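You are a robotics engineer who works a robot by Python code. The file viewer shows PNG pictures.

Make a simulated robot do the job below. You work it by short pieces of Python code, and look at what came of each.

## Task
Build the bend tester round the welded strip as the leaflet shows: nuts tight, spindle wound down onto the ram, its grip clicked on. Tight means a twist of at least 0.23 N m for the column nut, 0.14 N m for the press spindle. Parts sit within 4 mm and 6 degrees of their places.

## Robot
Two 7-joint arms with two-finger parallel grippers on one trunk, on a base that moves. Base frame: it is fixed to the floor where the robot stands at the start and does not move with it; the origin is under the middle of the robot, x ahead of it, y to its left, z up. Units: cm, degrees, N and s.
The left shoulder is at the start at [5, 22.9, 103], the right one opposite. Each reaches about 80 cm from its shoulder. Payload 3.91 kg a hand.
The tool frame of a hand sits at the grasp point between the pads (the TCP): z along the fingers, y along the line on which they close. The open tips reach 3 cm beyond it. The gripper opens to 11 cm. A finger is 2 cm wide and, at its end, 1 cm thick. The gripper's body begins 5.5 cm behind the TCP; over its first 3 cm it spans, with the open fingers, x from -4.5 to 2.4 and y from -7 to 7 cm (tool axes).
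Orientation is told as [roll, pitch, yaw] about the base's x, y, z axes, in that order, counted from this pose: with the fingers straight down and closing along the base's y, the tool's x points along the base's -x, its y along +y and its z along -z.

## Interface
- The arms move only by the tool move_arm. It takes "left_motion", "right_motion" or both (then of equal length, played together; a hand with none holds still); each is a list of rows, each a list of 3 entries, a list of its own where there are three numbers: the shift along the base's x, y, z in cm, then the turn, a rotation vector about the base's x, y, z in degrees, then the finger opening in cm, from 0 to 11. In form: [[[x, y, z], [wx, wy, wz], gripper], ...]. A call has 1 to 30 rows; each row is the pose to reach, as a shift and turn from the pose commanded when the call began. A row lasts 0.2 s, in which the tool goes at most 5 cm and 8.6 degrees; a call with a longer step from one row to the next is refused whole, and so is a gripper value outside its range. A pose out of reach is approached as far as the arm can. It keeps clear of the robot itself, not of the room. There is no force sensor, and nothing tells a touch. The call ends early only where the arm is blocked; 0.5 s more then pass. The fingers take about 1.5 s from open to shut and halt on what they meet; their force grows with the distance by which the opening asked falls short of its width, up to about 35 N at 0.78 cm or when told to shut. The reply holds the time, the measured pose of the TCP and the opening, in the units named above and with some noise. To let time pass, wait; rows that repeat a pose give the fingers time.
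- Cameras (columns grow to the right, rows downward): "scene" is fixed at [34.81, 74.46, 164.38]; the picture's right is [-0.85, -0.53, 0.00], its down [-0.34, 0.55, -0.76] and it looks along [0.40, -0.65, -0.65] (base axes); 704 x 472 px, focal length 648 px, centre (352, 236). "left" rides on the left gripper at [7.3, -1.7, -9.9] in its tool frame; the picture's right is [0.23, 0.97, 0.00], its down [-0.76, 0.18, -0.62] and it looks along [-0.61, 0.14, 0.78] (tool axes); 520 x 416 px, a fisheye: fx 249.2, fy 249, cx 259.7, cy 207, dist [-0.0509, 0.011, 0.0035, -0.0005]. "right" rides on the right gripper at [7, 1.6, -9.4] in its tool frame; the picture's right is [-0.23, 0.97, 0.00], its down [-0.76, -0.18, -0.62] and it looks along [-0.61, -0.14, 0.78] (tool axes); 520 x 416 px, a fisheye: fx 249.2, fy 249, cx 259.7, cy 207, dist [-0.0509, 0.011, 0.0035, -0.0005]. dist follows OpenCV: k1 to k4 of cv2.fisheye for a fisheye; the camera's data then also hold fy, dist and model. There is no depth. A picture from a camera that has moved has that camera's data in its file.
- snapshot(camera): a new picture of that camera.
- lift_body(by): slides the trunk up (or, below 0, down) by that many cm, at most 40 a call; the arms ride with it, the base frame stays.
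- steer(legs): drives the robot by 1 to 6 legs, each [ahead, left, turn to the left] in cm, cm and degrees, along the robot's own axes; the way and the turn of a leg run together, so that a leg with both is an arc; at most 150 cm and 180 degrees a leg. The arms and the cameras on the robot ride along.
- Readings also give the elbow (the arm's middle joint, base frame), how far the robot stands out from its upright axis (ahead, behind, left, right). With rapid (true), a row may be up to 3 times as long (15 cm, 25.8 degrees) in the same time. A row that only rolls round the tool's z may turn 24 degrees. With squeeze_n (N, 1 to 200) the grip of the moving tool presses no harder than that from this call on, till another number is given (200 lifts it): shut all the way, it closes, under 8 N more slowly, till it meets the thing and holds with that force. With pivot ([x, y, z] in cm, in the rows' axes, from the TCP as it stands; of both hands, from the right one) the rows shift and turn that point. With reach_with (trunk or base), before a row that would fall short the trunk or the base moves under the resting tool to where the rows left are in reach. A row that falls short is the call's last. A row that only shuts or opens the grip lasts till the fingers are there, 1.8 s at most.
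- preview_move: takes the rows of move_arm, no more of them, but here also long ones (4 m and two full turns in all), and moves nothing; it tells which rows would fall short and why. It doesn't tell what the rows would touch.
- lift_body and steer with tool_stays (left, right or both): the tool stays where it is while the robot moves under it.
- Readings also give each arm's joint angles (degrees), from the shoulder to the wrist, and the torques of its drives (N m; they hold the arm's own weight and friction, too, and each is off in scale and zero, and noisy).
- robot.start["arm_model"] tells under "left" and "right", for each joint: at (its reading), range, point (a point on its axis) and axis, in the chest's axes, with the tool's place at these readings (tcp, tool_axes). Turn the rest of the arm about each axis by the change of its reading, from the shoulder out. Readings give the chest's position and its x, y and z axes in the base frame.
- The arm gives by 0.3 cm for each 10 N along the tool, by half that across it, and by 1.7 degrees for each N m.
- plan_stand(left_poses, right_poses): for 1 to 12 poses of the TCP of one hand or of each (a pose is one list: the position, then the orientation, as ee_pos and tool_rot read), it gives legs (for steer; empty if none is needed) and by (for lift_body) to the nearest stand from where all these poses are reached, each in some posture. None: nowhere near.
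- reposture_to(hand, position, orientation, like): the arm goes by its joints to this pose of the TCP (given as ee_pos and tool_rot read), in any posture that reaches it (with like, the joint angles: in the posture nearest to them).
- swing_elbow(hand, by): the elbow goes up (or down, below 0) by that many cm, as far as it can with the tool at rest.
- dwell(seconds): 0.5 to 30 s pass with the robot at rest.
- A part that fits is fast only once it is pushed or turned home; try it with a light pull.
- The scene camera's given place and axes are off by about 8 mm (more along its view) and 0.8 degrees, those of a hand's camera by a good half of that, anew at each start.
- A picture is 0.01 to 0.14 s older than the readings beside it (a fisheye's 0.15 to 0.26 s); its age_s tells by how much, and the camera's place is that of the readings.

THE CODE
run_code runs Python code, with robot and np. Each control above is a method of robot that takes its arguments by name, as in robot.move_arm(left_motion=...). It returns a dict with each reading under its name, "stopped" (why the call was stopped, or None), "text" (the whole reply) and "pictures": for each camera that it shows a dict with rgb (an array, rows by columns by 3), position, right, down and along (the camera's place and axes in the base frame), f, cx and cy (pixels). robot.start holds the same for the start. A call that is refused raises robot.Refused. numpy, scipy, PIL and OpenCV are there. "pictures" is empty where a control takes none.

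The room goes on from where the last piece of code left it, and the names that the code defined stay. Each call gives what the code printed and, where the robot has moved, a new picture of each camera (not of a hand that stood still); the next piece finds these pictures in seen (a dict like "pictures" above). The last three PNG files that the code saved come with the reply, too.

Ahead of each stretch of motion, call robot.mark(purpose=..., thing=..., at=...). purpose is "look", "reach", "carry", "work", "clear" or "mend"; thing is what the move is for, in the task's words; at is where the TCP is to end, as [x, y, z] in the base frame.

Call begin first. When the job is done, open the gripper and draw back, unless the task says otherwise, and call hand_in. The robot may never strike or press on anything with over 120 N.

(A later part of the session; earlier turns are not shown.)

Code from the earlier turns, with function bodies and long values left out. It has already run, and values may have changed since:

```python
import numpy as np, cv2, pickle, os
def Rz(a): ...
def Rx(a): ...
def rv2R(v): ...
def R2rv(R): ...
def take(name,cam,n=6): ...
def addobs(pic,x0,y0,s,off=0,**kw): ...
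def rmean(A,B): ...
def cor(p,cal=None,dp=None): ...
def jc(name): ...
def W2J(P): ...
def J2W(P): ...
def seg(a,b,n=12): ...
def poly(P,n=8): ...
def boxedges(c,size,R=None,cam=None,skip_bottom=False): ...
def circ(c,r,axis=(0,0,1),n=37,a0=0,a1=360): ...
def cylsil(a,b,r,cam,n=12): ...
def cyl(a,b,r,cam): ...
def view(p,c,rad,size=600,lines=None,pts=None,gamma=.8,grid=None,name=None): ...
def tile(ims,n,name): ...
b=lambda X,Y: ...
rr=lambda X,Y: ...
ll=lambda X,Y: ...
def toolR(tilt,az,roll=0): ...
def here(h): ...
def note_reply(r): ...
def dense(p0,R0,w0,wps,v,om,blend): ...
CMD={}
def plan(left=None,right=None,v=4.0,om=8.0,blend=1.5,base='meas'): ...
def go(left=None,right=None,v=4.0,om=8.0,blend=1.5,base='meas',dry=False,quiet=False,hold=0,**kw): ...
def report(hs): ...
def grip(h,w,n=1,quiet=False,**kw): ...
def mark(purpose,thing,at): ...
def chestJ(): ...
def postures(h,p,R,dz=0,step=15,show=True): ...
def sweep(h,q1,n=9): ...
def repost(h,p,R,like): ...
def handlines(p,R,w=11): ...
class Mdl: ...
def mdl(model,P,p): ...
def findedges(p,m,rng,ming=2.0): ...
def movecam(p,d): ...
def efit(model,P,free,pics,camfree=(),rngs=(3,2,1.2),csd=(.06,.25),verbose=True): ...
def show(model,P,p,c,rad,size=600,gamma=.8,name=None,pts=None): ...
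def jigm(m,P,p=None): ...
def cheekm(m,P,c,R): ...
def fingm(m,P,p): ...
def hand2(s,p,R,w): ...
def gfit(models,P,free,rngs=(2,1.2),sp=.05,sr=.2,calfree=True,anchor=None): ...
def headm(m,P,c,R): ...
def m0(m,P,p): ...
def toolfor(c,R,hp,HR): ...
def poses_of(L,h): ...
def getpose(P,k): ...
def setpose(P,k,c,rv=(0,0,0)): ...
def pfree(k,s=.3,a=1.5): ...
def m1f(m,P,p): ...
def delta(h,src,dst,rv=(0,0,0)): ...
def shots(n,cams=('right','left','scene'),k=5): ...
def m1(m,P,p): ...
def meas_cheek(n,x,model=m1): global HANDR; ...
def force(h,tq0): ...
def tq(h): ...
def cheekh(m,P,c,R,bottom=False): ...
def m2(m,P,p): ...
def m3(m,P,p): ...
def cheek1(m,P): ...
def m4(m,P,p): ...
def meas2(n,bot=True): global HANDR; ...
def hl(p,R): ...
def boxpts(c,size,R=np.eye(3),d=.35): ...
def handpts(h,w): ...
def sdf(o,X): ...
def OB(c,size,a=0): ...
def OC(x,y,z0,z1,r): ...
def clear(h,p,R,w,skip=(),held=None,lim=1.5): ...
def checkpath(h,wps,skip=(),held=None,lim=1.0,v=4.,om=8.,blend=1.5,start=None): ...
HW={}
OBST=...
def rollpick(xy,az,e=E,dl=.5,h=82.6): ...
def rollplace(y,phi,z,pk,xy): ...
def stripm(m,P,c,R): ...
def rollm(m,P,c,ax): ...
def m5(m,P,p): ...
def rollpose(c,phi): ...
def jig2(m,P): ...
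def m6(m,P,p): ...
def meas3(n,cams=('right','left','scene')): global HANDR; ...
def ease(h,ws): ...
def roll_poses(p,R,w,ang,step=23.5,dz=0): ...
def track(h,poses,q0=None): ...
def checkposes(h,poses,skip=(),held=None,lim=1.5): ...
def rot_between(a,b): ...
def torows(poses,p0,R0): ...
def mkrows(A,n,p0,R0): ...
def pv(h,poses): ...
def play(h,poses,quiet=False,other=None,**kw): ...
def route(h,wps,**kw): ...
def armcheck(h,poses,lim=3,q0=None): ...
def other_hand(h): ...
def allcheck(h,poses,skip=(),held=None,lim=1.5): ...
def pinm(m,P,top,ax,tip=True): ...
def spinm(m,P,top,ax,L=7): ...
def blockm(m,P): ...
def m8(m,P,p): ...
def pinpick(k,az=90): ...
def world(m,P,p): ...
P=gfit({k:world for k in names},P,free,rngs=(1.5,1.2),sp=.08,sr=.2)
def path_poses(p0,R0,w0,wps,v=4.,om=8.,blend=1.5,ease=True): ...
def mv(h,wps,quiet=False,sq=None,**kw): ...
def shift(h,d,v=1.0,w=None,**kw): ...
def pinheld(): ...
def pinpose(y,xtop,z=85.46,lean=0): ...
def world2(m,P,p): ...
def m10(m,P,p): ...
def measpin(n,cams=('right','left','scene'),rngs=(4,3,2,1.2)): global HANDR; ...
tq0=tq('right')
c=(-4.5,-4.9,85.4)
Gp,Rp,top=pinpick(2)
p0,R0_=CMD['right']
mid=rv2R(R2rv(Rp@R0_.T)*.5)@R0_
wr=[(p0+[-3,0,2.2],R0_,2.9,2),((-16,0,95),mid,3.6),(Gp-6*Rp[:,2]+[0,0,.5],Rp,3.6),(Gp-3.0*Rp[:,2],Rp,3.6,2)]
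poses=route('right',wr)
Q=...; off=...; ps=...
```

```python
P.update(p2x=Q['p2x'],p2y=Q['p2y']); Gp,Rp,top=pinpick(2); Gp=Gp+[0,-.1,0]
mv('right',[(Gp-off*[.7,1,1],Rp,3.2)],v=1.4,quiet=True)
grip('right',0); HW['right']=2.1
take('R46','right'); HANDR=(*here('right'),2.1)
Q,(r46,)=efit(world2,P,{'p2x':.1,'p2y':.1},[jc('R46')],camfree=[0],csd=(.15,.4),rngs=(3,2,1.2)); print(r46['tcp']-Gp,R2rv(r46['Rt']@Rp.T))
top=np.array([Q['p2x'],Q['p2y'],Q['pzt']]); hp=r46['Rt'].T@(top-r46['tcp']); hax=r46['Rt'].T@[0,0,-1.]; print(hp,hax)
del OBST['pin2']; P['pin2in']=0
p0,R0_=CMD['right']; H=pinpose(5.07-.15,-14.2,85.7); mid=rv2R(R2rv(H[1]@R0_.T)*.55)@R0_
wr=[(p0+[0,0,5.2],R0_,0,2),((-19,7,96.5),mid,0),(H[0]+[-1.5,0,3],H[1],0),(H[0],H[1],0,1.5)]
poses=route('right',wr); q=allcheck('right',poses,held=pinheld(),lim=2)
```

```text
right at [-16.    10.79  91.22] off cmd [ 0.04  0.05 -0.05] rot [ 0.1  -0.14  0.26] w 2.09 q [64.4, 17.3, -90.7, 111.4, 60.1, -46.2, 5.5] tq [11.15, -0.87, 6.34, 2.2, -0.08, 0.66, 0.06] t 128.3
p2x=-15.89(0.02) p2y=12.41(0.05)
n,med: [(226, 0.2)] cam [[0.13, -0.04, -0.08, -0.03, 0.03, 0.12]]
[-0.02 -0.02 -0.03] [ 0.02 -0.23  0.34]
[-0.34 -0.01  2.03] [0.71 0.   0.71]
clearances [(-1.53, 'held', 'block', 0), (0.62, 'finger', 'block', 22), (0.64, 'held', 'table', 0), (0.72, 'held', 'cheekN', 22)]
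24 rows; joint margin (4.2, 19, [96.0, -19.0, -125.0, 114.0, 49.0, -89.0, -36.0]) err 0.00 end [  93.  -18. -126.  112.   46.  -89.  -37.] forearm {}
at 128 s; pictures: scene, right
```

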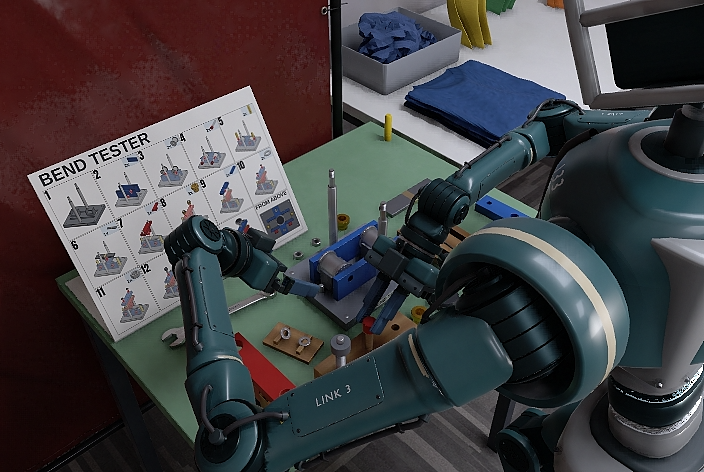

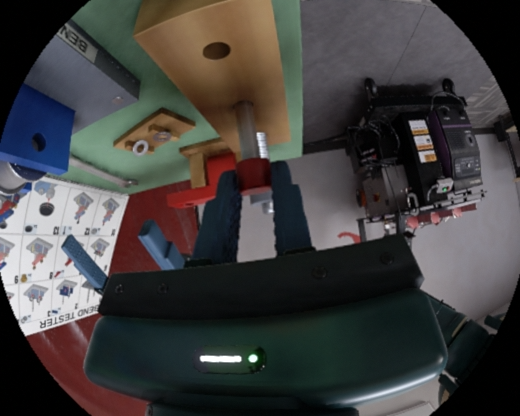

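```python
if pv('right',poses):
    mark('carry','second red-headed pin',H[0]+[9,0,0]); play('right',poses)
    Q,ps=measpin(47); c=(-8,5,85.4)
    tile([show(m10,Q,ps[0],c,7,500,.65),show(m10,Q,ps[1],c,7,500,.65),show(m10,Q,ps[2],c,7,500,.65)],3,'a.png')
```

```text
preview: every row is in reach
right at [-15.2    4.95  87.46] off cmd [0.2  0.05 0.08] rot [-0.14  0.28  0.13] w 2.1 q [85.7, -13.0, -121.8, 111.3, 40.5, -94.6, -43.9] tq [10.84, 0.2, 5.41, 0.51, -0.69, -0.61, 0.11] t 133.3
ox=-14.08(0.01) oy=4.95(0.02) oz=85.78(0.02) ob=0.43(0.23) oc=0.27(0.15)
n,med: [(375, 0.24), (442, 0.28), (583, 0.25)] cam [[0.01, 0.03, -0.03, -0.09, 0.08, 0.1], [0.01, -0.02, -0.11, 0.21, -0.0, 0.06]]
tcp-cmd [0.14 0.02 0.02] [-0.27  0.34  0.3 ] tip [-4.53  5.   85.71] hp [-0.3  -0.02  1.97] [0.71 0.   0.71]
view origin 144 8 scale 2.525
view origin 108 66 scale 3.788
view origin 325 249 scale 5.952
at 133 s; pictures: scene, right, a.png
```

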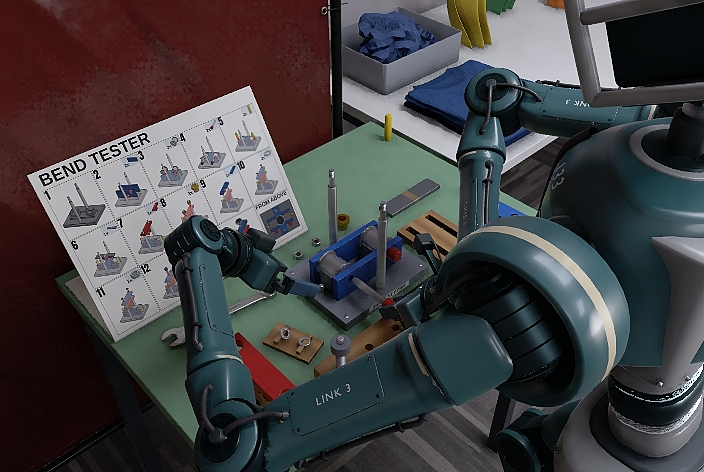

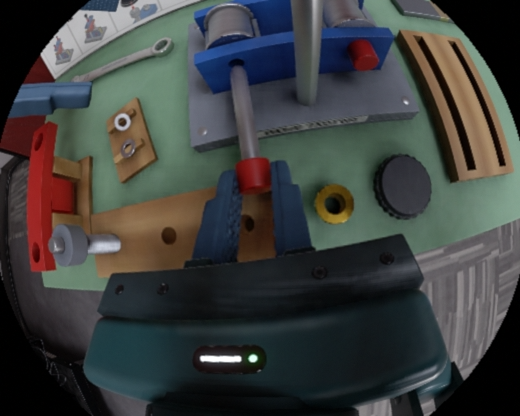

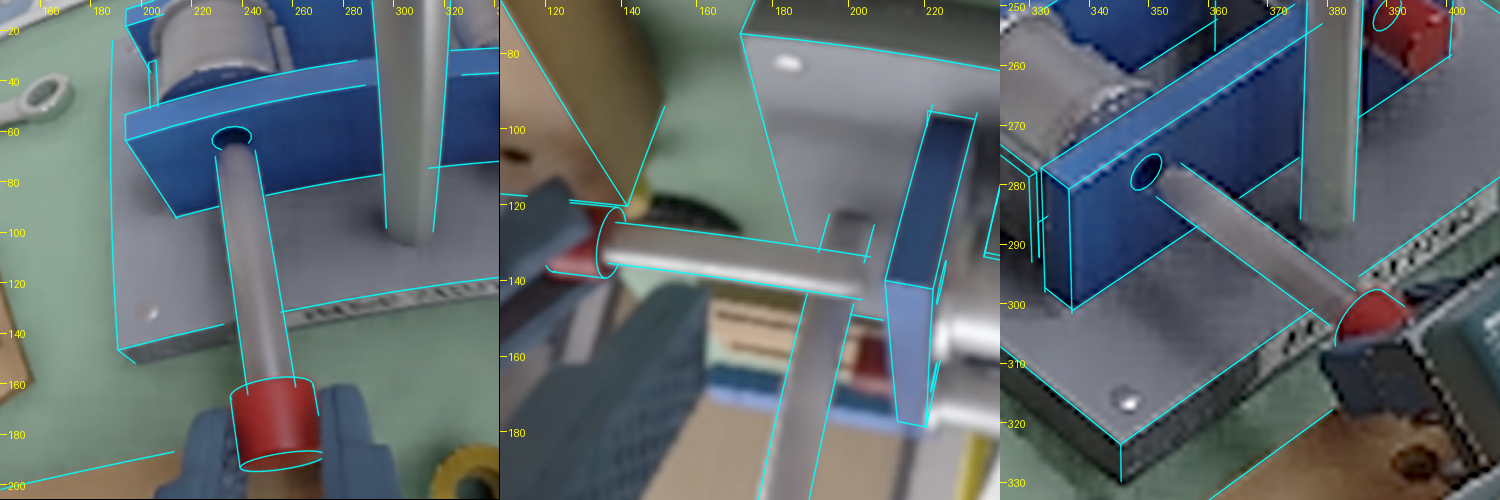

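```python
c,R=getpose(Q,'o'); tip=c+R[:,0]*9.55; hp=ps[0]['Rt'].T@(c-ps[0]['tcp']); hax=ps[0]['Rt'].T@R[:,0]
T=delta('right',tip,(-4.2,5.04,85.45),(0,-.3,-.2)); tq0=tq('right')
mark('work','second red-headed pin',T[0]+[8.3,0,0])
mv('right',[(T[0],T[1],0,.3),(T[0]+[1.2,0,0],T[1],0,.4)],blend=1); F=force('right',tq0); print(F)
if F[0]>-8:
    shift('right',(1.5,0,0),v=.45); F=force('right',tq0); print(F)
    if F[0]>-9:
        p,R=CMD['right']; mv('right',[(p+[3.4,.0,0],R,0,1.0),(p+[4.65,.0,0],R,0,.4)],blend=1); print(force('right',tq0))
Q,ps=measpin(48)
```

```text
right at [-13.7    5.04  87.02] off cmd [ 0.17  0.05 -0.04] rot [-0.14  0.38  0.23] w 2.1 q [86.1, -12.2, -122.2, 109.3, 40.0, -92.3, -45.5] tq [11.66, 0.48, 5.97, -0.03, -1.05, -0.91, 0.07] t 134.9
[-1.37 -0.75 -2.    0.1   0.01  0.04]
right at [-12.42   5.    87.  ] off cmd [-0.04  0.02 -0.06] rot [-0.14  0.08  0.22] w 2.1 q [86.5, -11.3, -122.4, 107.8, 39.6, -90.4, -46.9] tq [11.43, 0.33, 5.43, 0.03, -0.83, -0.78, 0.1] t 136.4
[-1.12 -0.46 -0.22  0.09  0.04  0.07]
right at [-7.73  4.98 87.03] off cmd [-0.01 -0.01 -0.03] rot [-0.07  0.18  0.4 ] w 2.07 q [87.9, -8.3, -122.2, 102.5, 39.5, -83.7, -52.4] tq [13.73, 1.91, 5.55, -2.23, -1.3, -1.17, 0.07] t 138.5
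[-7.59 -1.32 -1.11  0.25 -0.32  0.19]
ox=-6.63(0.01) oy=5.02(0.02) oz=85.47(0.03) ob=0.28(0.59) oc=0.36(0.62)
n,med: [(264, 0.3), (424, 0.26), (523, 0.25)] cam [[0.04, 0.11, -0.02, 0.06, 0.2, 0.09], [-0.01, 0.03, -0.02, 0.07, -0.0, 0.12]]
tcp-cmd [-0.06  0.04 -0.08] [-0.02  0.41  0.52] tip [ 2.92  5.08 85.42] hp [-0.25  0.02  1.89] [0.71 0.   0.71]
at 139 s; pictures: scene, right
```

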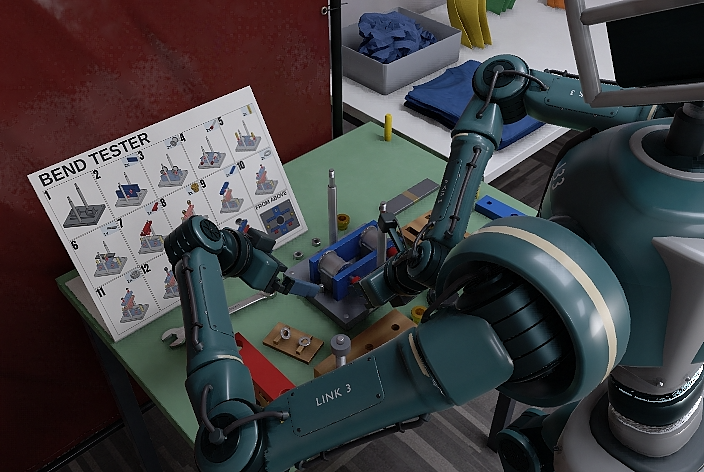

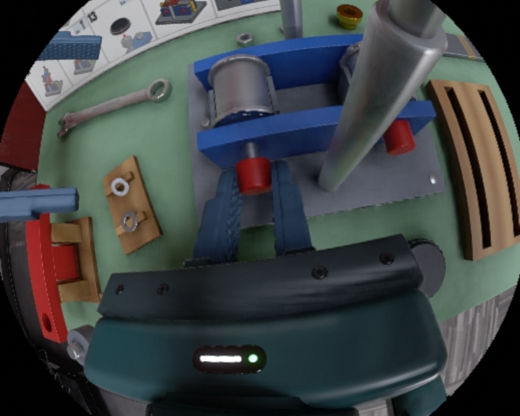

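```python
shift('right',(1.65,0,0),v=.45); print(force('right',tq0))
mark('clear','second red-headed pin',CMD['right'][0]+[-4,0,4])
grip('right',2.9,quiet=True); HW['right']=0
OBST['pinL']=('c',(-5.45,5.05,85.46),(-3.6,5.05,85.46),1.05)
OBST['stopN']=OC(P['s1x'],P['s1y'],80.2,86.7,.8); OBST['stopF']=OC(P['s2x'],P['s2y'],80.2,86.7,.8)
Rs=toolR(0,90); Gs=np.array([P['s1x'],P['s1y'],84.6+3]); p0,R0_=CMD['right']
wr=[(p0+[-3.5,0,2.5],R0_,2.9,2),((-14,-2,93),toolR(40,0,170),3.2),((-8,-24,95),rv2R(R2rv(Rs@R0_.T)*.65)@R0_,3.2),(Gs+[0,0,6],Rs,3.2),(Gs+[0,0,3],Rs,3.2,2)]
poses=route('right',wr); q=allcheck('right',poses,lim=2)
def world3(m,P,p):
    jigm(m,P); blockm(m,P); spinm(m,P,np.array([P['spx'],P['spy'],P['spz']]),(0,0,-1)); headm(m,P,np.array([P['hx'],P['hy'],P['hz']]),Rz(P['ha']))
    if P.get('stripin',1): stripm(m,P,np.array([P['px'],P['py'],P['pz']]),Rz(P['pa']))
    for k in'NF': cheekh(m,P,np.array([P['c%sx'%k],P['cy'],P['cz']]),Rz(90))
    for y in(-4.9,5.06): m.cyl((-2.3,y,85.42),(2.3,y,85.42),2.3,sil=False,cb=False); m.cyl((-3.7,y,85.46),(-5.46,y,85.46),1.04)
    for k in'12':
        if P.get('s%sin'%k,1): m.cyl((P['s%sx'%k],P['s%sy'%k],80.3),(P['s%sx'%k],P['s%sy'%k],P['sz']-.4),P['sr'],cb=False); m.line(circ((P['s%sx'%k],P['s%sy'%k],P['sz']),P['sr2'],n=13))
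    if p['cam']!='right': m.hand(*HANDR)
P['sr2']=.6
if pv('right',poses):
    mark('reach','near yellow stop',Gs); play('right',poses); ps=shots(49); HANDR=(ps[0]['tcp'],ps[0]['Rt'],ps[0]['w'])
    Q,ps=efit(world3,P,{'s1x':.1,'s1y':.1,'sz':.2},ps,camfree=[0,1],csd=(.12,.3),rngs=(3,2,1.2)); off=ps[0]['tcp']-CMD['right'][0]; print(off,R2rv(ps[0]['Rt']@CMD['right'][1].T))
    tile([show(world3,Q,ps[0],(.4,-35,84),7,500,.7),show(world3,Q,ps[2],(0,0,85),10,500,.7)],2,'a.png')
```

```text
right at [-6.65  4.94 87.03] off cmd [-0.58 -0.05 -0.03] rot [-0.14  0.48  0.33] w 2.07 q [88.2, -7.6, -122.0, 100.6, 39.9, -81.7, -54.3] tq [16.36, 4.08, 5.49, -4.87, -2.31, -1.41, 0.04] t 140.0
[-15.71  -1.4   -1.04   0.02  -0.44  -0.08]
clearances [(0.01, 'finger', 'cheekN', 0), (0.34, 'finger', 'pinL', 0), (1.14, 'finger', 'colN', 0), (1.2, 'finger', 'stopN', 21), (1.22, 'cam', 'studN', 0), (1.39, 'finger', 'rollL', 0), (1.78, 'body', 'colN', 0), (1.93, 'cam', 'colN', 0)]
23 rows; joint margin (11.8, 9, [95.0, 29.0, -112.0, 132.0, 55.0, -89.0, -44.0]) err 0.00 end [ 86.  57. -99.  93.  87. -77. -54.] forearm {}
preview: every row is in reach
right at [  0.47 -34.93  90.81] off cmd [ 0.05 -0.03  0.21] rot [0.3 0.1 0.5] w 3.15 q [92.9, 56.5, -109.2, 92.6, 91.2, -73.1, -54.5] tq [12.74, 0.64, 6.42, -0.33, -0.07, -0.04, 0.12] t 145.7
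s1x=0.39(0.02) s1y=-34.87(0.03) sz=86.67(0.04)
n,med: [(220, 0.23), (555, 0.3), (855, 0.24)] cam [[0.02, 0.14, -0.16, 0.12, -0.01, -0.12], [0.04, 0.06, -0.02, 0.07, 0.03, 0.07]]
[-0.01  0.07  0.02] [ 0.42 -0.02  0.38]
view origin 163 58 scale 2.717
view origin 300 200 scale 4.464
at 146 s; pictures: scene, right, a.png
```

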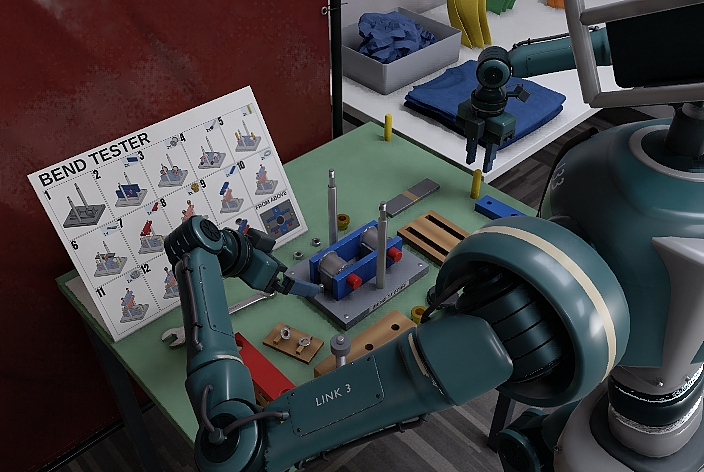

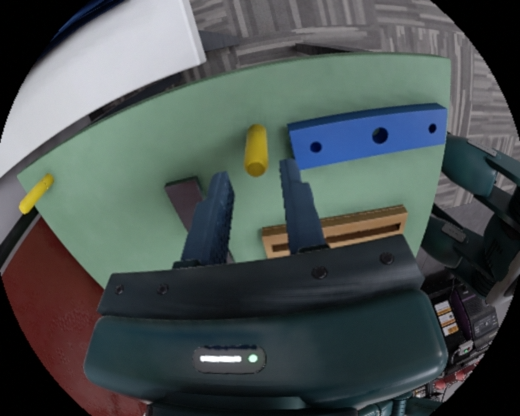

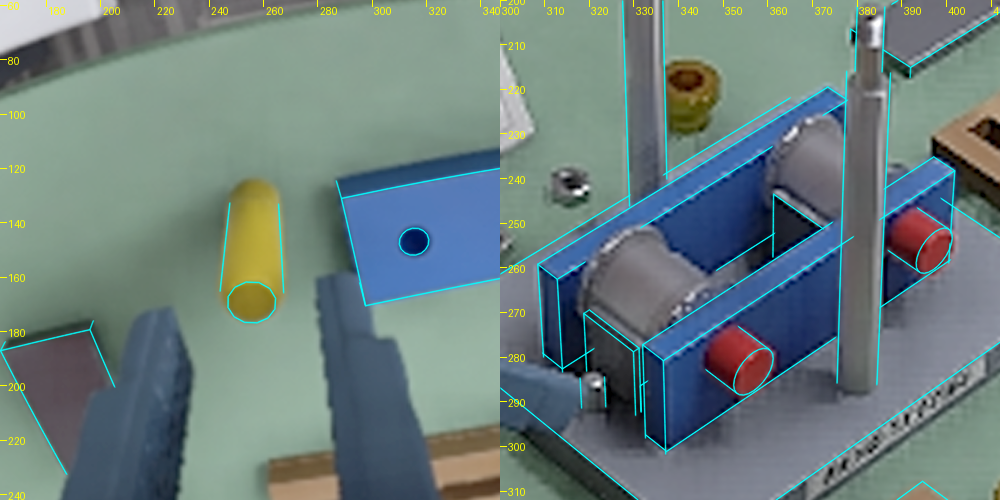

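```python
P.update(s1x=Q['s1x'],s1y=Q['s1y'],sz=86.67); Gs=np.array([P['s1x'],P['s1y'],84.6+3])
mv('right',[(Gs-[0,.07,0],Rx(-.3)@Rs,2.6)],v=1.4,quiet=True)
grip('right',0); HW['right']=1.6
take('R50','right'); HANDR=(*here('right'),1.6)
Q,(r50,)=efit(world3,P,{'s1x':.1,'s1y':.1},[jc('R50')],camfree=[0],csd=(.15,.4),rngs=(3,2,1.2)); print(r50['tcp']-Gs,R2rv(r50['Rt']@Rs.T))
foot=np.array([Q['s1x'],Q['s1y'],80.2]); hp=r50['Rt'].T@(foot-r50['tcp']); hax=r50['Rt'].T@[0,0,1.]; print(hp,hax)
del OBST['stopN']; P['s1in']=0
def stopheld(): return np.vstack([circ(hp+hax*t,.8,hax,9) for t in np.linspace(0,6.5,10)])
def stoppose(foot,R):
    R=rot_between(R@hax,np.array([0,0,1.]))@R; return np.asarray(foot,float)-R@hp,R
p0,R0_=CMD['right']; H=stoppose((-.1,8.75,84.3),Rs)
wr=[(p0+[0,0,4],R0_,0,3),((0,-12,97.6),H[1],0),((0,7.5,97.6),H[1],0),(H[0]+[0,.3,3],H[1],0,3),(H[0],H[1],0,1.5)]
poses=route('right',wr); q=allcheck('right',poses,held=stopheld(),lim=2)
```

```text
right at [  0.47 -34.97  87.68] off cmd [ 0.08 -0.03  0.08] rot [ 0.3 -0.3  0.3] w 1.56 q [89.1, 55.4, -109.8, 91.0, 88.9, -69.3, -54.1] tq [12.39, 0.38, 6.27, -0.51, -0.05, 0.02, 0.07] t 147.8
s1x=0.41(0.02) s1y=-34.91(0.03)
n,med: [(219, 0.23)] cam [[-0.04, 0.06, -0.18, 0.14, -0.13, -0.0]]
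[ 0.01  0.01 -0.09] [ 0.12 -0.47  0.35]
[0.06 0.06 7.31] [-0.   -0.01 -1.  ]
clearances [(0.46, 'held', 'wall11', 17), (0.6, 'held', 'peg1', 18), (0.66, 'held', 'rollL', 17), (0.87, 'held', 'table', 0), (1.75, 'held', 'cheekN', 17), (1.89, 'finger', 'cheekN', 18), (1.91, 'held', 'head', 0), (1.92, 'held', 'cheekF', 17), (1.97, 'finger', 'cheekF', 18)]
20 rows; joint margin (13.4, 15, [87.0, -10.0, -98.0, 59.0, 90.0, -82.0, -21.0]) err 0.00 end [ 84.  -9. -97.  59.  88. -82. -21.] forearm {}
at 148 s; pictures: scene, right
```

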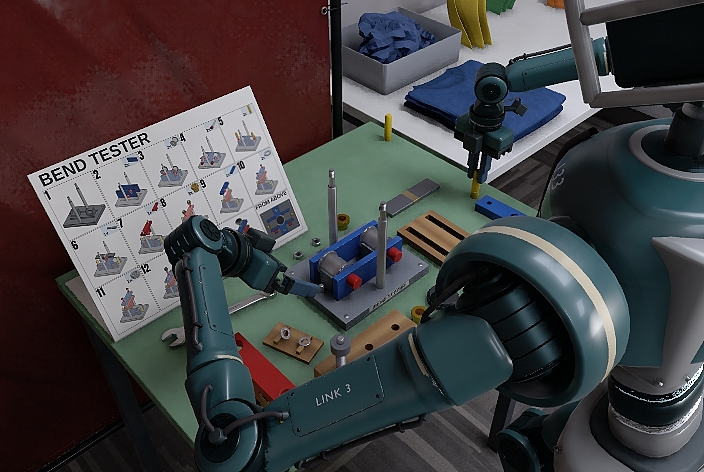

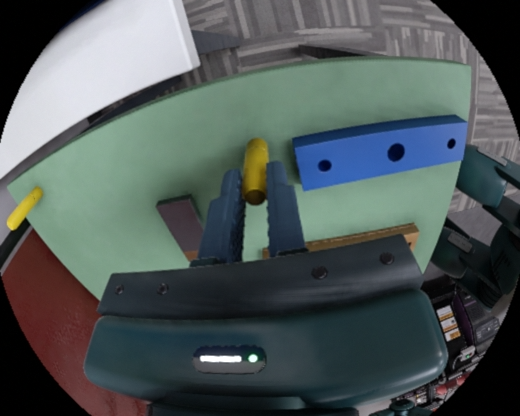

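```python
def stopm(m,P,foot,ax):
    m.cyl(foot,foot+ax*6.1,P['sr'],cb=False,ca=False); m.line(circ(foot+ax*6.47,P['sr2'],ax,13)); m.line(circ(foot,P['sr'],ax,13))
def m12(m,P,p):
    world3(m,P,p); c,R=getpose(P,'o'); stopm(m,P,c,R[:,2])
    if 'sL' in P: stopm(m,P,np.array(P['sL']),np.array([0,0,1.]))
def measstop(n,cams=('right','left','scene'),rngs=(4,3,2,1.2)):
    global HANDR
    ps=shots(n,cams); HANDR=(ps[0]['tcp'],ps[0]['Rt'],ps[0]['w']); a=ps[0]['Rt']@hax
    setpose(P,'o',ps[0]['tcp']+ps[0]['Rt']@hp,np.degrees(np.cross([0,0,1],a)))
    fr=pfree('o',.2,1.); del fr['oc']
    Q,ps=efit(m12,P,fr,ps,camfree=[i for i,c in enumerate(cams) if c!='scene'],csd=(.12,.3),rngs=rngs)
    c,R=getpose(Q,'o'); print('tcp-cmd',ps[0]['tcp']-CMD['right'][0],R2rv(ps[0]['Rt']@CMD['right'][1].T),'foot by hand',ps[0]['tcp']+ps[0]['Rt']@hp); return Q,ps
if pv('right',poses):
    mark('carry','near yellow stop',H[0]-[0,0,2.4]); play('right',poses)
    Q,ps=measstop(51); c=(0,8.6,85)
    tile([show(m12,Q,ps[0],(0,8.6,88),5,500,.65),show(m12,Q,ps[1],c,4,500,.65),show(m12,Q,ps[2],c,5,500,.65)],3,'a.png')
```

```text
preview: every row is in reach
right at [-0.02  9.03 91.7 ] off cmd [0.09 0.23 0.09] rot [ 0.18 -0.13  0.3 ] w 1.56 q [88.2, -10.7, -103.9, 58.3, 95.2, -77.1, -21.4] tq [14.73, 0.75, 5.56, -0.75, -0.03, 0.06, 0.07] t 151.9
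ox=0.00(0.02) oy=8.94(0.05) oz=84.22(0.02) oa=-0.11(0.47) ob=0.05(0.26)
n,med: [(343, 0.26), (518, 0.28), (736, 0.24)] cam [[0.01, -0.06, -0.03, -0.19, -0.21, -0.08], [0.03, 0.07, -0.01, 0.09, -0.01, 0.11]]
tcp-cmd [0.07 0.12 0.01] [-0.05 -0.36  0.33] foot by hand [ 0.01  8.86 84.31]
view origin 177 92 scale 3.247
view origin 209 83 scale 5.682
view origin 291 250 scale 8.621
at 152 s; pictures: scene, right, a.png
```

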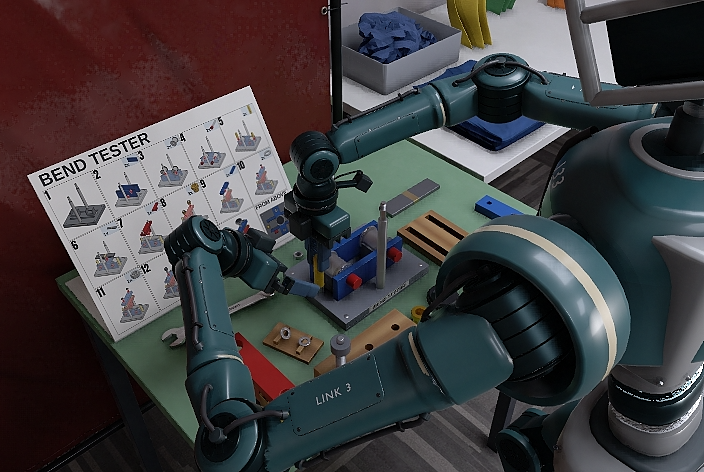

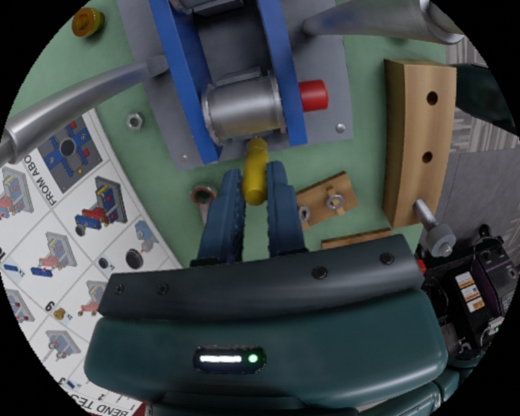

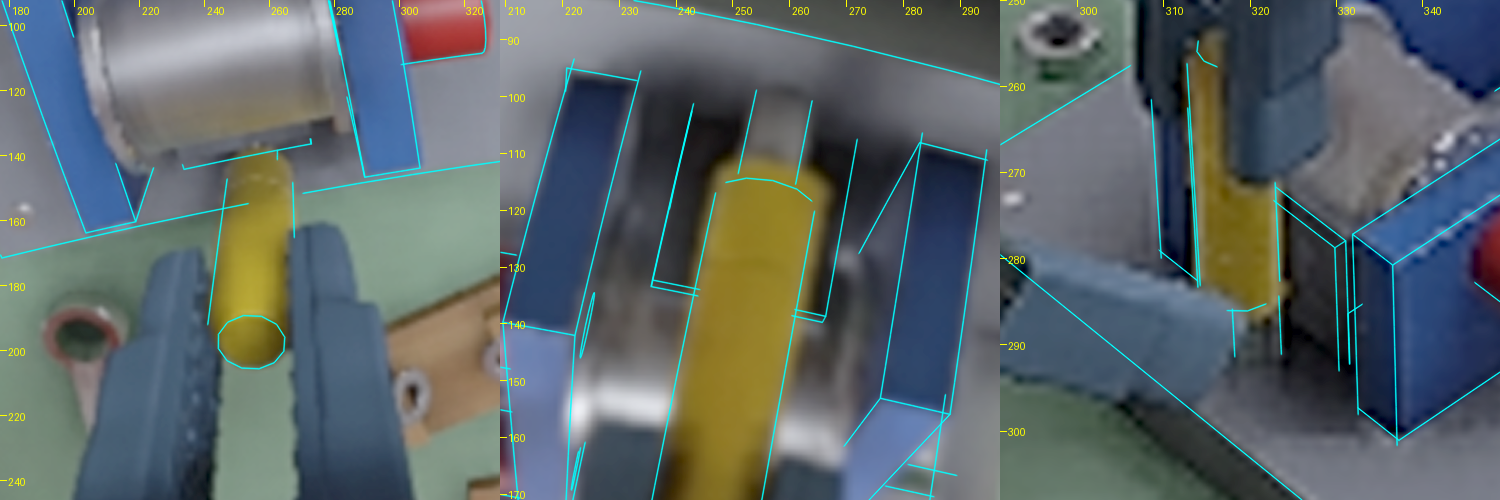

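```python
hp=hp-hax*.2; tq0=tq('right')
p,R=CMD['right']
mv('right',[(p+[-.02,-.34,-.05],R,0,.25),(p+[-.02,-.34,-1.1],R,0,.35)],blend=1); print(force('right',tq0))
def stopm(m,P,foot,ax):
    m.cyl(foot,foot+ax*6.3,P['sr'],cb=False,ca=False); m.line(circ(foot+ax*6.67,P['sr2'],ax,13)); m.line(circ(foot,P['sr'],ax,13))
Q,ps=measstop(52); c=(0,8.6,84)
tile([view(ps[1],c,4,400,gamma=.65),view(ps[2],c,5,400,gamma=.65)],2,'a.png')
```

```text
right at [-0.17  8.54 90.64] off cmd [-0.05  0.08  0.13] rot [ 0.18 -0.13  0.3 ] w 1.56 q [87.1, -10.0, -104.4, 58.9, 94.3, -76.2, -21.2] tq [14.74, -0.08, 5.32, -0.79, -0.04, -0.04, 0.09] t 153.6
[-0.63 -1.85  0.61  0.45 -0.12  0.03]
ox=-0.08(0.02) oy=8.57(0.05) oz=82.90(0.02) oa=-0.00(0.48) ob=0.26(0.25)
n,med: [(346, 0.25), (509, 0.28), (717, 0.25)] cam [[0.04, -0.05, -0.05, -0.12, -0.1, 0.0], [0.03, 0.05, 0.03, 0.04, -0.02, 0.07]]
tcp-cmd [0.03 0.04 0.03] [-0.02 -0.31  0.34] foot by hand [-0.05  8.45 83.03]
view origin 212 75 scale 4.651
view origin 291 254 scale 6.897
at 154 s; pictures: scene, right, a.png
```

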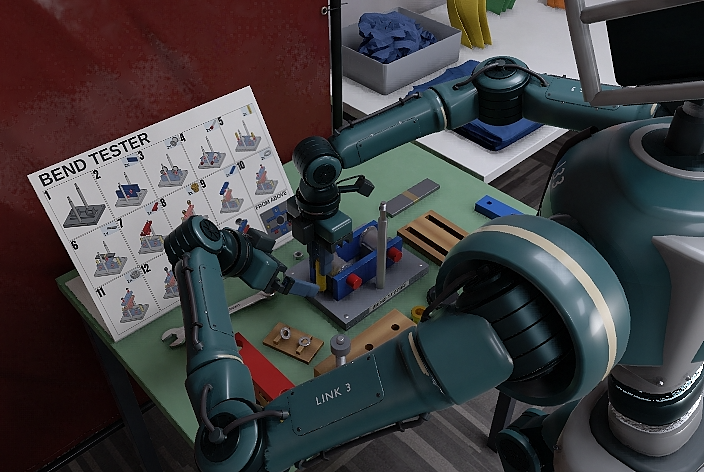

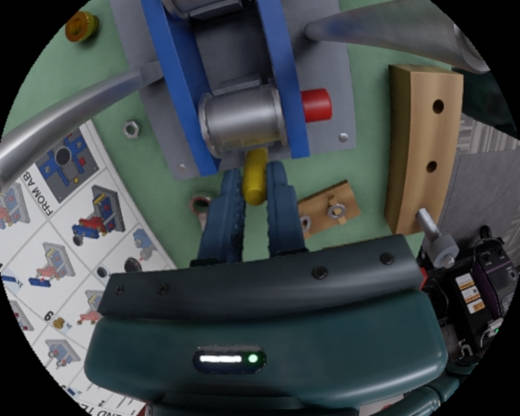

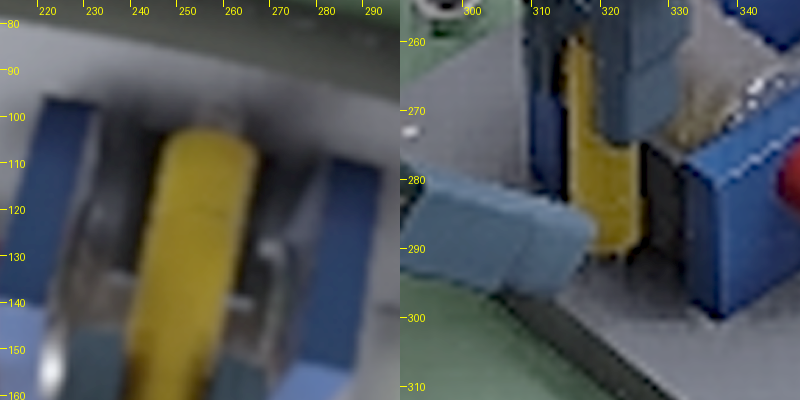

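```python
mark('work','near yellow stop',CMD['right'][0]-[0,0,1])
shift('right',(0.02,0.02,-1.75),v=.4); print(force('right',tq0))
Q,ps=measstop(53); c=(0,8.6,84)
tile([view(ps[1],c,4,400,gamma=.65),view(ps[2],c,5,400,gamma=.65)],2,'a.png')
```

```text
right at [ 0.02  8.6  89.59] off cmd [0.12 0.12 0.83] rot [0.08 0.07 0.3 ] w 1.56 q [85.7, -10.6, -104.5, 57.2, 93.7, -75.9, -22.2] tq [7.86, 1.13, 0.37, -0.98, -0.59, 0.34, 0.09] t 155.3
[-2.72 -1.85 19.59  0.32  0.17  0.02]
ox=-0.10(0.02) oy=8.60(0.05) oz=82.05(0.02) oa=0.50(0.46) ob=0.96(0.25)
n,med: [(318, 0.3), (498, 0.24), (731, 0.25)] cam [[0.04, -0.11, 0.02, -0.06, -0.07, -0.07], [-0.01, 0.03, -0.04, 0.06, -0.05, 0.03]]
tcp-cmd [0.09 0.03 0.88] [ 0.   -0.06  0.35] foot by hand [-0.01  8.46 82.13]
view origin 214 74 scale 4.651
view origin 291 254 scale 6.897
at 155 s; pictures: scene, right, a.png
```

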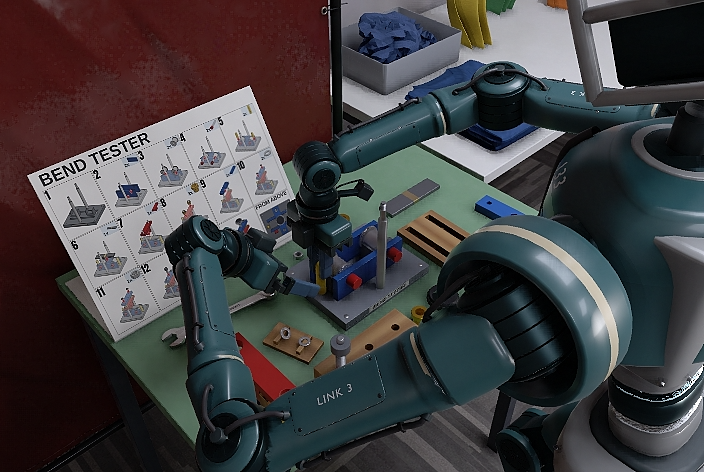

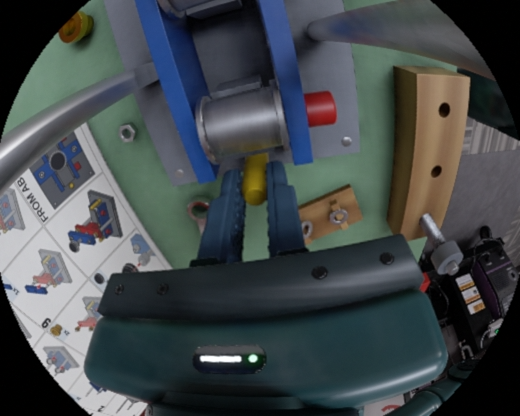

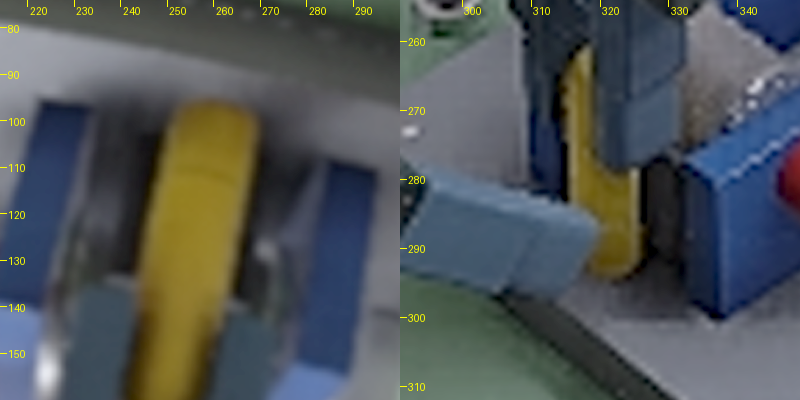

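```python
def m13(m,P,p):
    t=p['st']['clock']; tz=P['tz']
    m.box((P['jx'],P['jy'],(P['jz']+tz)/2),(P['bw'],P['bl'],P['jz']-tz),bottom=True)
    m.box((P['bx'],P['by'],(P['bz']+tz)/2),(P['bwx'],P['bwy'],P['bz']-tz),bottom=True)
    m.box((P['hx'],P['hy'],(P['hz']+tz)/2),(P['hl'],P['hw'],P['hz']-tz),Rz(P['ha']),bottom=True)
    m.box((P['px'],P['py'],(P['pz']+tz)/2),(P['pl'],P['pw'],P['pz']-tz),Rz(P['pa']),bottom=True)
for k in('R3','R5','R23','R35','R37','L3','S0'):
    print(k,end=' '); Q,_=efit(m13,P,{'tz':.3},[jc(k)],rngs=(3,2,1.5))
tile([show(m13,dict(P,tz=80.1),jc('R3'),(-8.5,-8,81),4,450,.7),show(m13,dict(P,tz=80.1),jc('R37'),(-8.5,-8,81),4,450,.7),show(m13,dict(P,tz=80.1),jc('L3'),(-6,10.5,81),4,450,.7),show(m13,dict(P,tz=80.1),jc('R23'),(7,-22,81),4,450,.7)],4,'a.png')
```

```text
R3 tz=79.96(0.02)
n,med: [(204, 0.17)] cam []
R5 tz=79.96(0.02)
n,med: [(142, 0.3)] cam []
R23 tz=80.05(0.02)
n,med: [(115, 0.22)] cam []
R35 tz=80.19(0.02)
n,med: [(107, 0.98)] cam []
R37 tz=80.02(0.02)
n,med: [(175, 0.62)] cam []
L3 tz=79.96(0.02)
n,med: [(226, 0.34)] cam []
S0 tz=79.98(0.02)
n,med: [(391, 0.14)] cam []
view origin 286 35 scale 4.891
view origin 244 76 scale 4.688
view origin 157 27 scale 5.233
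view origin 124 131 scale 5.488
at 155 s; pictures: a.png
```

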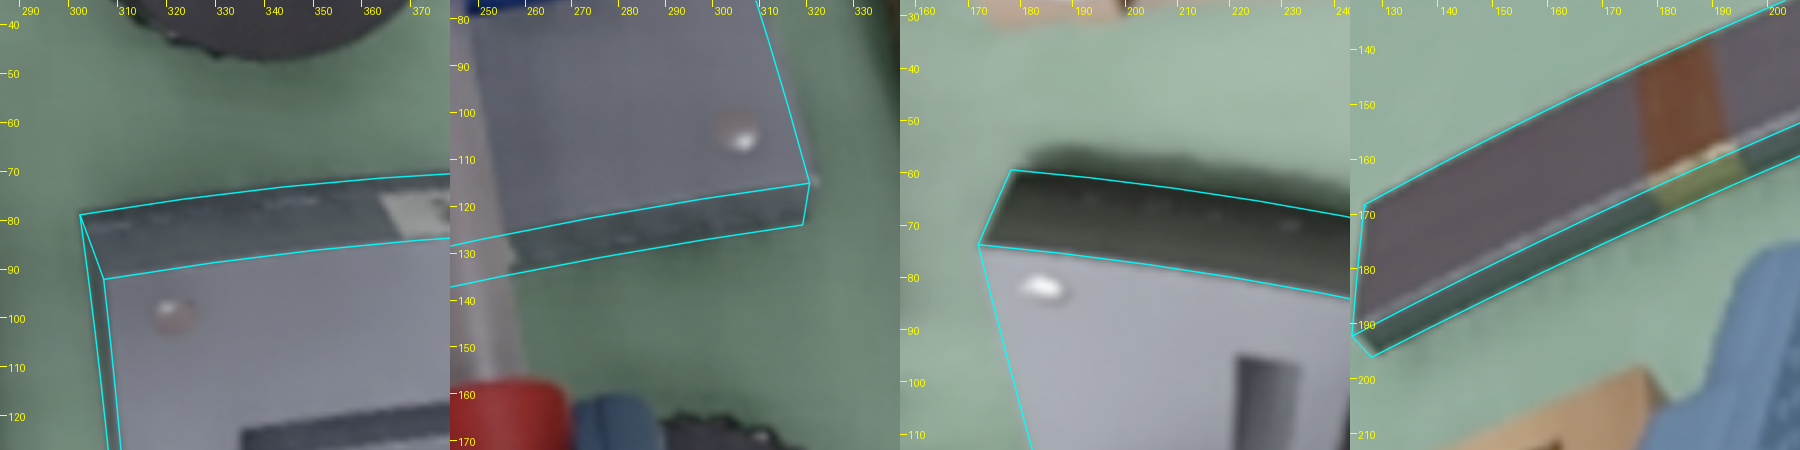

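```python
P['tz']=79.98; P['bh']=1.92
shift('right',(0,0,-.65),v=.4); print(force('right',tq0))
Q,ps=measstop(54); a=view(ps[1],c,4,400,gamma=.65)
shift('right',(0,0,2.25),v=.7); print(force('right',tq0))
Q,ps=measstop(55)
tile([a,view(ps[1],c,4,400,gamma=.65)],2,'a.png')
```

```text
right at [ 0.01  8.62 89.56] off cmd [0.11 0.14 1.45] rot [ 0.18 -0.23  0.5 ] w 1.56 q [85.6, -10.5, -104.4, 57.3, 93.4, -75.6, -22.2] tq [2.68, 1.67, -2.12, -0.73, -0.56, 0.48, 0.1] t 156.4
[-2.8  -1.82 30.74  0.12  0.19  0.03]
ox=-0.09(0.02) oy=8.61(0.05) oz=82.04(0.02) oa=0.26(0.48) ob=1.06(0.25)
n,med: [(306, 0.25), (495, 0.25), (732, 0.24)] cam [[0.12, -0.09, 0.03, -0.18, 0.03, -0.09], [0.01, -0.04, -0.04, 0.13, -0.02, 0.09]]
tcp-cmd [0.1  0.06 1.51] [ 0.07 -0.2   0.4 ] foot by hand [ 0.02  8.5  82.11]
view origin 214 74 scale 4.651
right at [-0.    8.59 90.47] off cmd [0.1  0.11 0.11] rot [0.28 0.07 0.4 ] w 1.56 q [86.4, -10.0, -103.5, 58.3, 93.5, -76.7, -21.7] tq [15.95, 1.97, 5.16, -1.6, -0.63, -0.2, 0.08] t 157.9
[-1.82  1.53 -1.08  0.18  0.14  0.01]
ox=-0.09(0.02) oy=8.59(0.05) oz=82.84(0.02) oa=0.06(0.45) ob=1.11(0.22)
n,med: [(330, 0.29), (518, 0.29), (713, 0.24)] cam [[0.05, -0.04, -0.09, -0.14, -0.13, -0.06], [-0.0, 0.05, -0.14, 0.12, -0.09, 0.07]]
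tcp-cmd [ 0.11  0.06 -0.  ] [ 0.14 -0.04  0.37] foot by hand [ 0.02  8.51 82.85]
view origin 213 74 scale 4.651
at 158 s; pictures: scene, right, a.png
```

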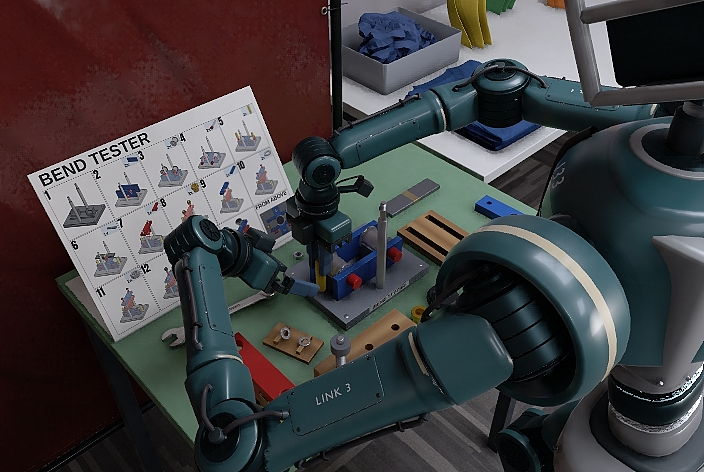

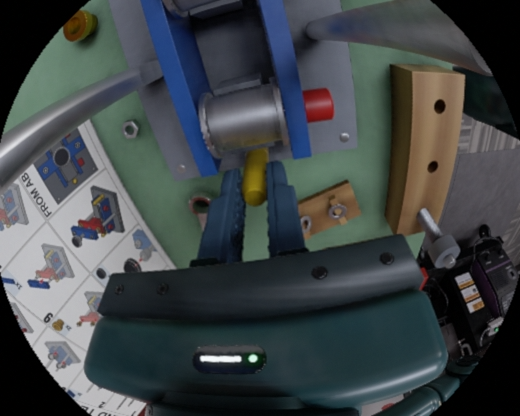

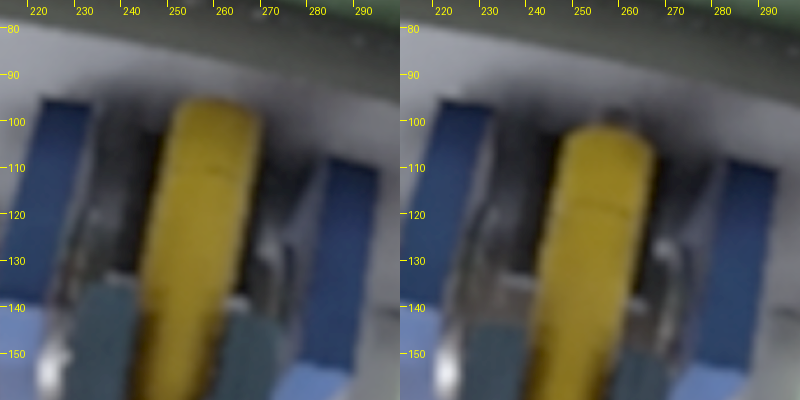

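```python
mark('carry','near yellow stop',CMD['right'][0]-[0,0,.9])
shift('right',(0,0,-1.0),v=.5,quiet=True)
mark('clear','near yellow stop',CMD['right'][0]+[0,0,8])
grip('right',2.2,quiet=True); HW['right']=0
P['sL']=(-.03,8.58,82.03); OBST['stopL']=OC(-.03,8.58,82,88.7,.8); OBST['table']=OB((8.7,0,77.98),(59.4,81.2,4))
def stoppick(xy,az,tilt):
    R=toolR(tilt,az,0); return np.array([xy[0],xy[1],85.35])+Rz(az)@[.55,0,0]-3*R[:,2],R
Gs,Rs=stoppick((P['s2x'],P['s2y']),-8,55); p0,R0_=CMD['right']
wr=[(p0+[0,0,8],R0_,2.2,3),((0,-12,98),R0_,3),((10,-28,96),rv2R(R2rv(Rs@R0_.T)*.6)@R0_,3.4),(Gs-7*Rs[:,2],Rs,3.4),(Gs-3.2*Rs[:,2],Rs,3.4,2)]
poses=route('right',wr); q=allcheck('right',poses,lim=1.8); armcheck('right',[(Gs,Rs,3)],q0=q)
if pv('right',poses):
    mark('reach','far yellow stop',Gs); play('right',poses); ps=shots(56); HANDR=(ps[0]['tcp'],ps[0]['Rt'],ps[0]['w'])
    setpose(P,'o',P['sL']); sL=P.pop('sL')
    Q,ps=efit(m12,P,{'s2x':.15,'s2y':.15,'ox':.1,'oz':.2,'ob':1,'oa':1},ps+[jc('R29'),jc('R49')],camfree=[0,1,4],csd=(.1,.25),rngs=(3,2,1.2)); off=ps[0]['tcp']-CMD['right'][0]; print(off,R2rv(ps[0]['Rt']@CMD['right'][1].T)); P['sL']=sL
    tile([show(m12,Q,ps[0],(28.8,-37.5,84),7,500,.7),show(m12,Q,ps[2],(28.8,-37.5,84),7,500,.7)],2,'a.png')
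```

```text
clearances [(0.25, 'finger', 'stopL', 0), (0.45, 'finger', 'cheekN', 0), (0.57, 'finger', 'cheekF', 0), (0.78, 'finger', 'rollL', 0), (1.63, 'finger', 'wall11', 0)]
28 rows; joint margin (13.4, 0, [86.0, -10.0, -103.0, 59.0, 92.0, -77.0, -21.0]) err 0.00 end [ 65.  37. -80.  57.  31. -32.  58.] forearm {}
1 rows; joint margin (38.4, 0, [66.0, 29.0, -82.0, 40.0, 38.0, -24.0, 50.0]) err 0.00 end [ 66.  29. -82.  40.  38. -24.  50.] forearm {}
preview: every row is in reach
right at [ 24.3  -36.87  89.01] off cmd [ 0.01 -0.01  0.1 ] rot [-0.41 -0.05  0.13] w 3.38 q [71.2, 37.4, -91.6, 56.4, 32.3, -29.8, 64.9] tq [15.52, 2.8, 5.63, 0.19, -0.48, 0.27, 0.13] t 165.7
s2x=28.83(0.04) s2y=-37.45(0.02) ox=-0.11(0.03) oz=82.04(0.03) ob=0.48(0.38) oa=0.10(0.47)
n,med: [(33, 0.25), (527, 0.29), (798, 0.24), (602, 0.3), (185, 0.19)] cam [[0.03, -0.06, -0.09, -0.08, 0.05, -0.03], [-0.04, 0.04, -0.13, 0.11, -0.12, 0.09], [0.02, 0.15, -0.15, 0.06, -0.01, -0.09]]
[ 0.09 -0.1  -0.04] [-0.61  0.06  0.09]
view origin 157 40 scale 2.604
view origin 358 94 scale 8.333
at 166 s; pictures: scene, right, a.png
```

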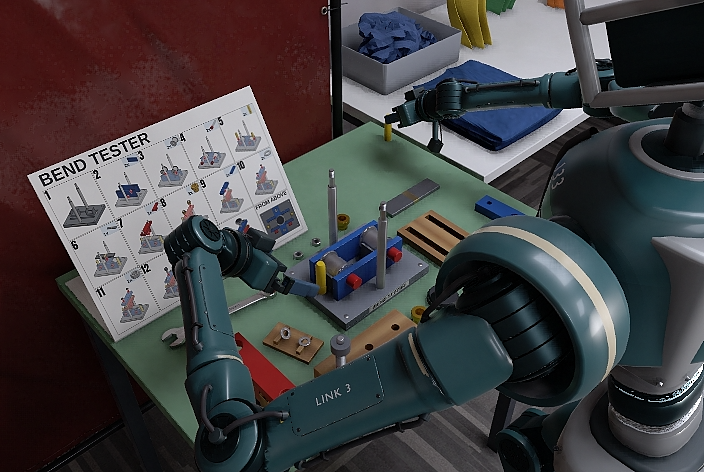

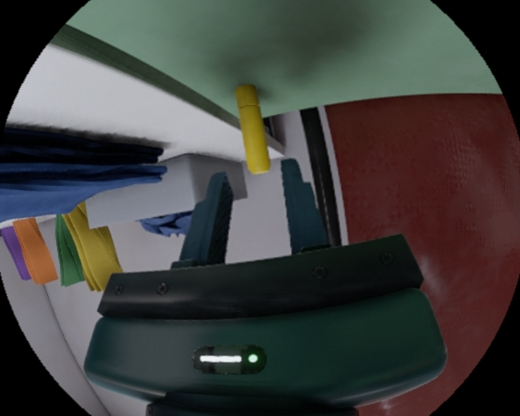

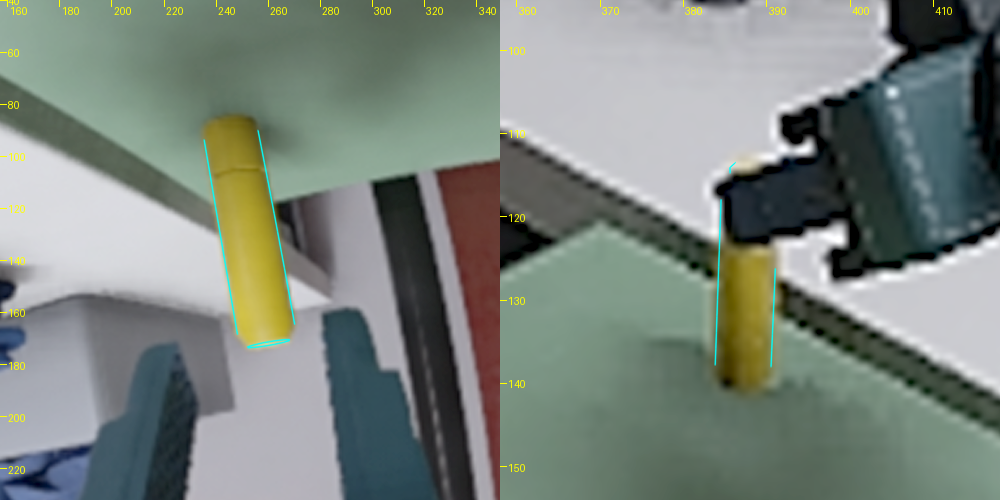

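```python
P.update(s2x=Q['s2x'],s2y=Q['s2y']); Gs,Rs=stoppick((P['s2x'],P['s2y']),-8,55)
mv('right',[(Gs-off,Rx(.4)@Rs,2.8)],v=1.4,quiet=True)
grip('right',0); HW['right']=1.6
take('R57','right'); r57=jc('R57')
def m14(m,P,p): c,R=getpose(P,'o'); stopm(m,P,c,R[:,2])
setpose(P,'o',(P['s2x'],P['s2y'],79.98))
Q,(r57,)=efit(m14,P,{'ox':.04,'oy':.1,'oa':.5},[r57],camfree=[0],csd=(.1,.25),rngs=(3,2,1.2)); print(r57['tcp']-Gs,R2rv(r57['Rt']@Rs.T))
c,R=getpose(Q,'o'); hp=r57['Rt'].T@(c-r57['tcp']); hax=r57['Rt'].T@R[:,2]; print(hp,hax)
del OBST['stopF']; P['s2in']=0
p0,R0_=CMD['right']; H=stoppose((-.1,-8.65,84.2),toolR(55,80,0))
wr=[(p0+[-1,0,4],R0_,0,3),((8,-22,94),rv2R(R2rv(H[1]@R0_.T)*.7)@R0_,0),(H[0]+[0,-2,2],H[1],0,3),(H[0],H[1],0,1.5)]
poses=route('right',wr); q=allcheck('right',poses,held=stopheld(),lim=2)
print(clear('right',H[0]+[0,.25,-2.2],H[1],2.2))
show(m14,Q,r57,c+[0,0,3],5,500,name='a.png')
```

```text
right at [ 26.98 -37.    87.18] off cmd [0.13 0.08 0.07] rot [-0.4 -0.   0.1] w 1.53 q [70.6, 29.2, -92.9, 40.3, 41.4, -22.6, 56.4] tq [16.93, 1.89, 4.3, -0.31, -0.3, 0.46, 0.09] t 167.8
ox=28.83(0.04) oy=-37.36(0.07) oa=0.21(0.31)
n,med: [(34, 0.26)] cam [[-0.01, -0.09, -0.12, -0.12, 0.08, -0.02]]
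[-0.03  0.06 -0.04] [-0.21  0.06  0.07]
[4.66 0.06 5.64] [-0.82 -0.01 -0.57]
clearances [(0.37, 'held', 'wall-1-1', 18), (0.52, 'held', 'peg-1', 18), (0.58, 'held', 'rollR', 18), (0.79, 'held', 'table', 0), (1.67, 'held', 'cheekN', 18), (1.93, 'held', 'cheekF', 17)]
20 rows; joint margin (32.9, 7, [88.0, 53.0, -114.0, 88.0, 90.0, -10.0, -0.0]) err 0.00 end [ 65.  49. -87.  99. 115. -34. -56.] forearm {}
[(0.34, 'finger', 'cheekN'), (0.67, 'finger', 'cheekF'), (0.93, 'finger', 'rollR'), (1.23, 'finger', 'wall-1-1')]
view origin 168 61 scale 3.125
at 168 s; pictures: scene, right, a.png
```

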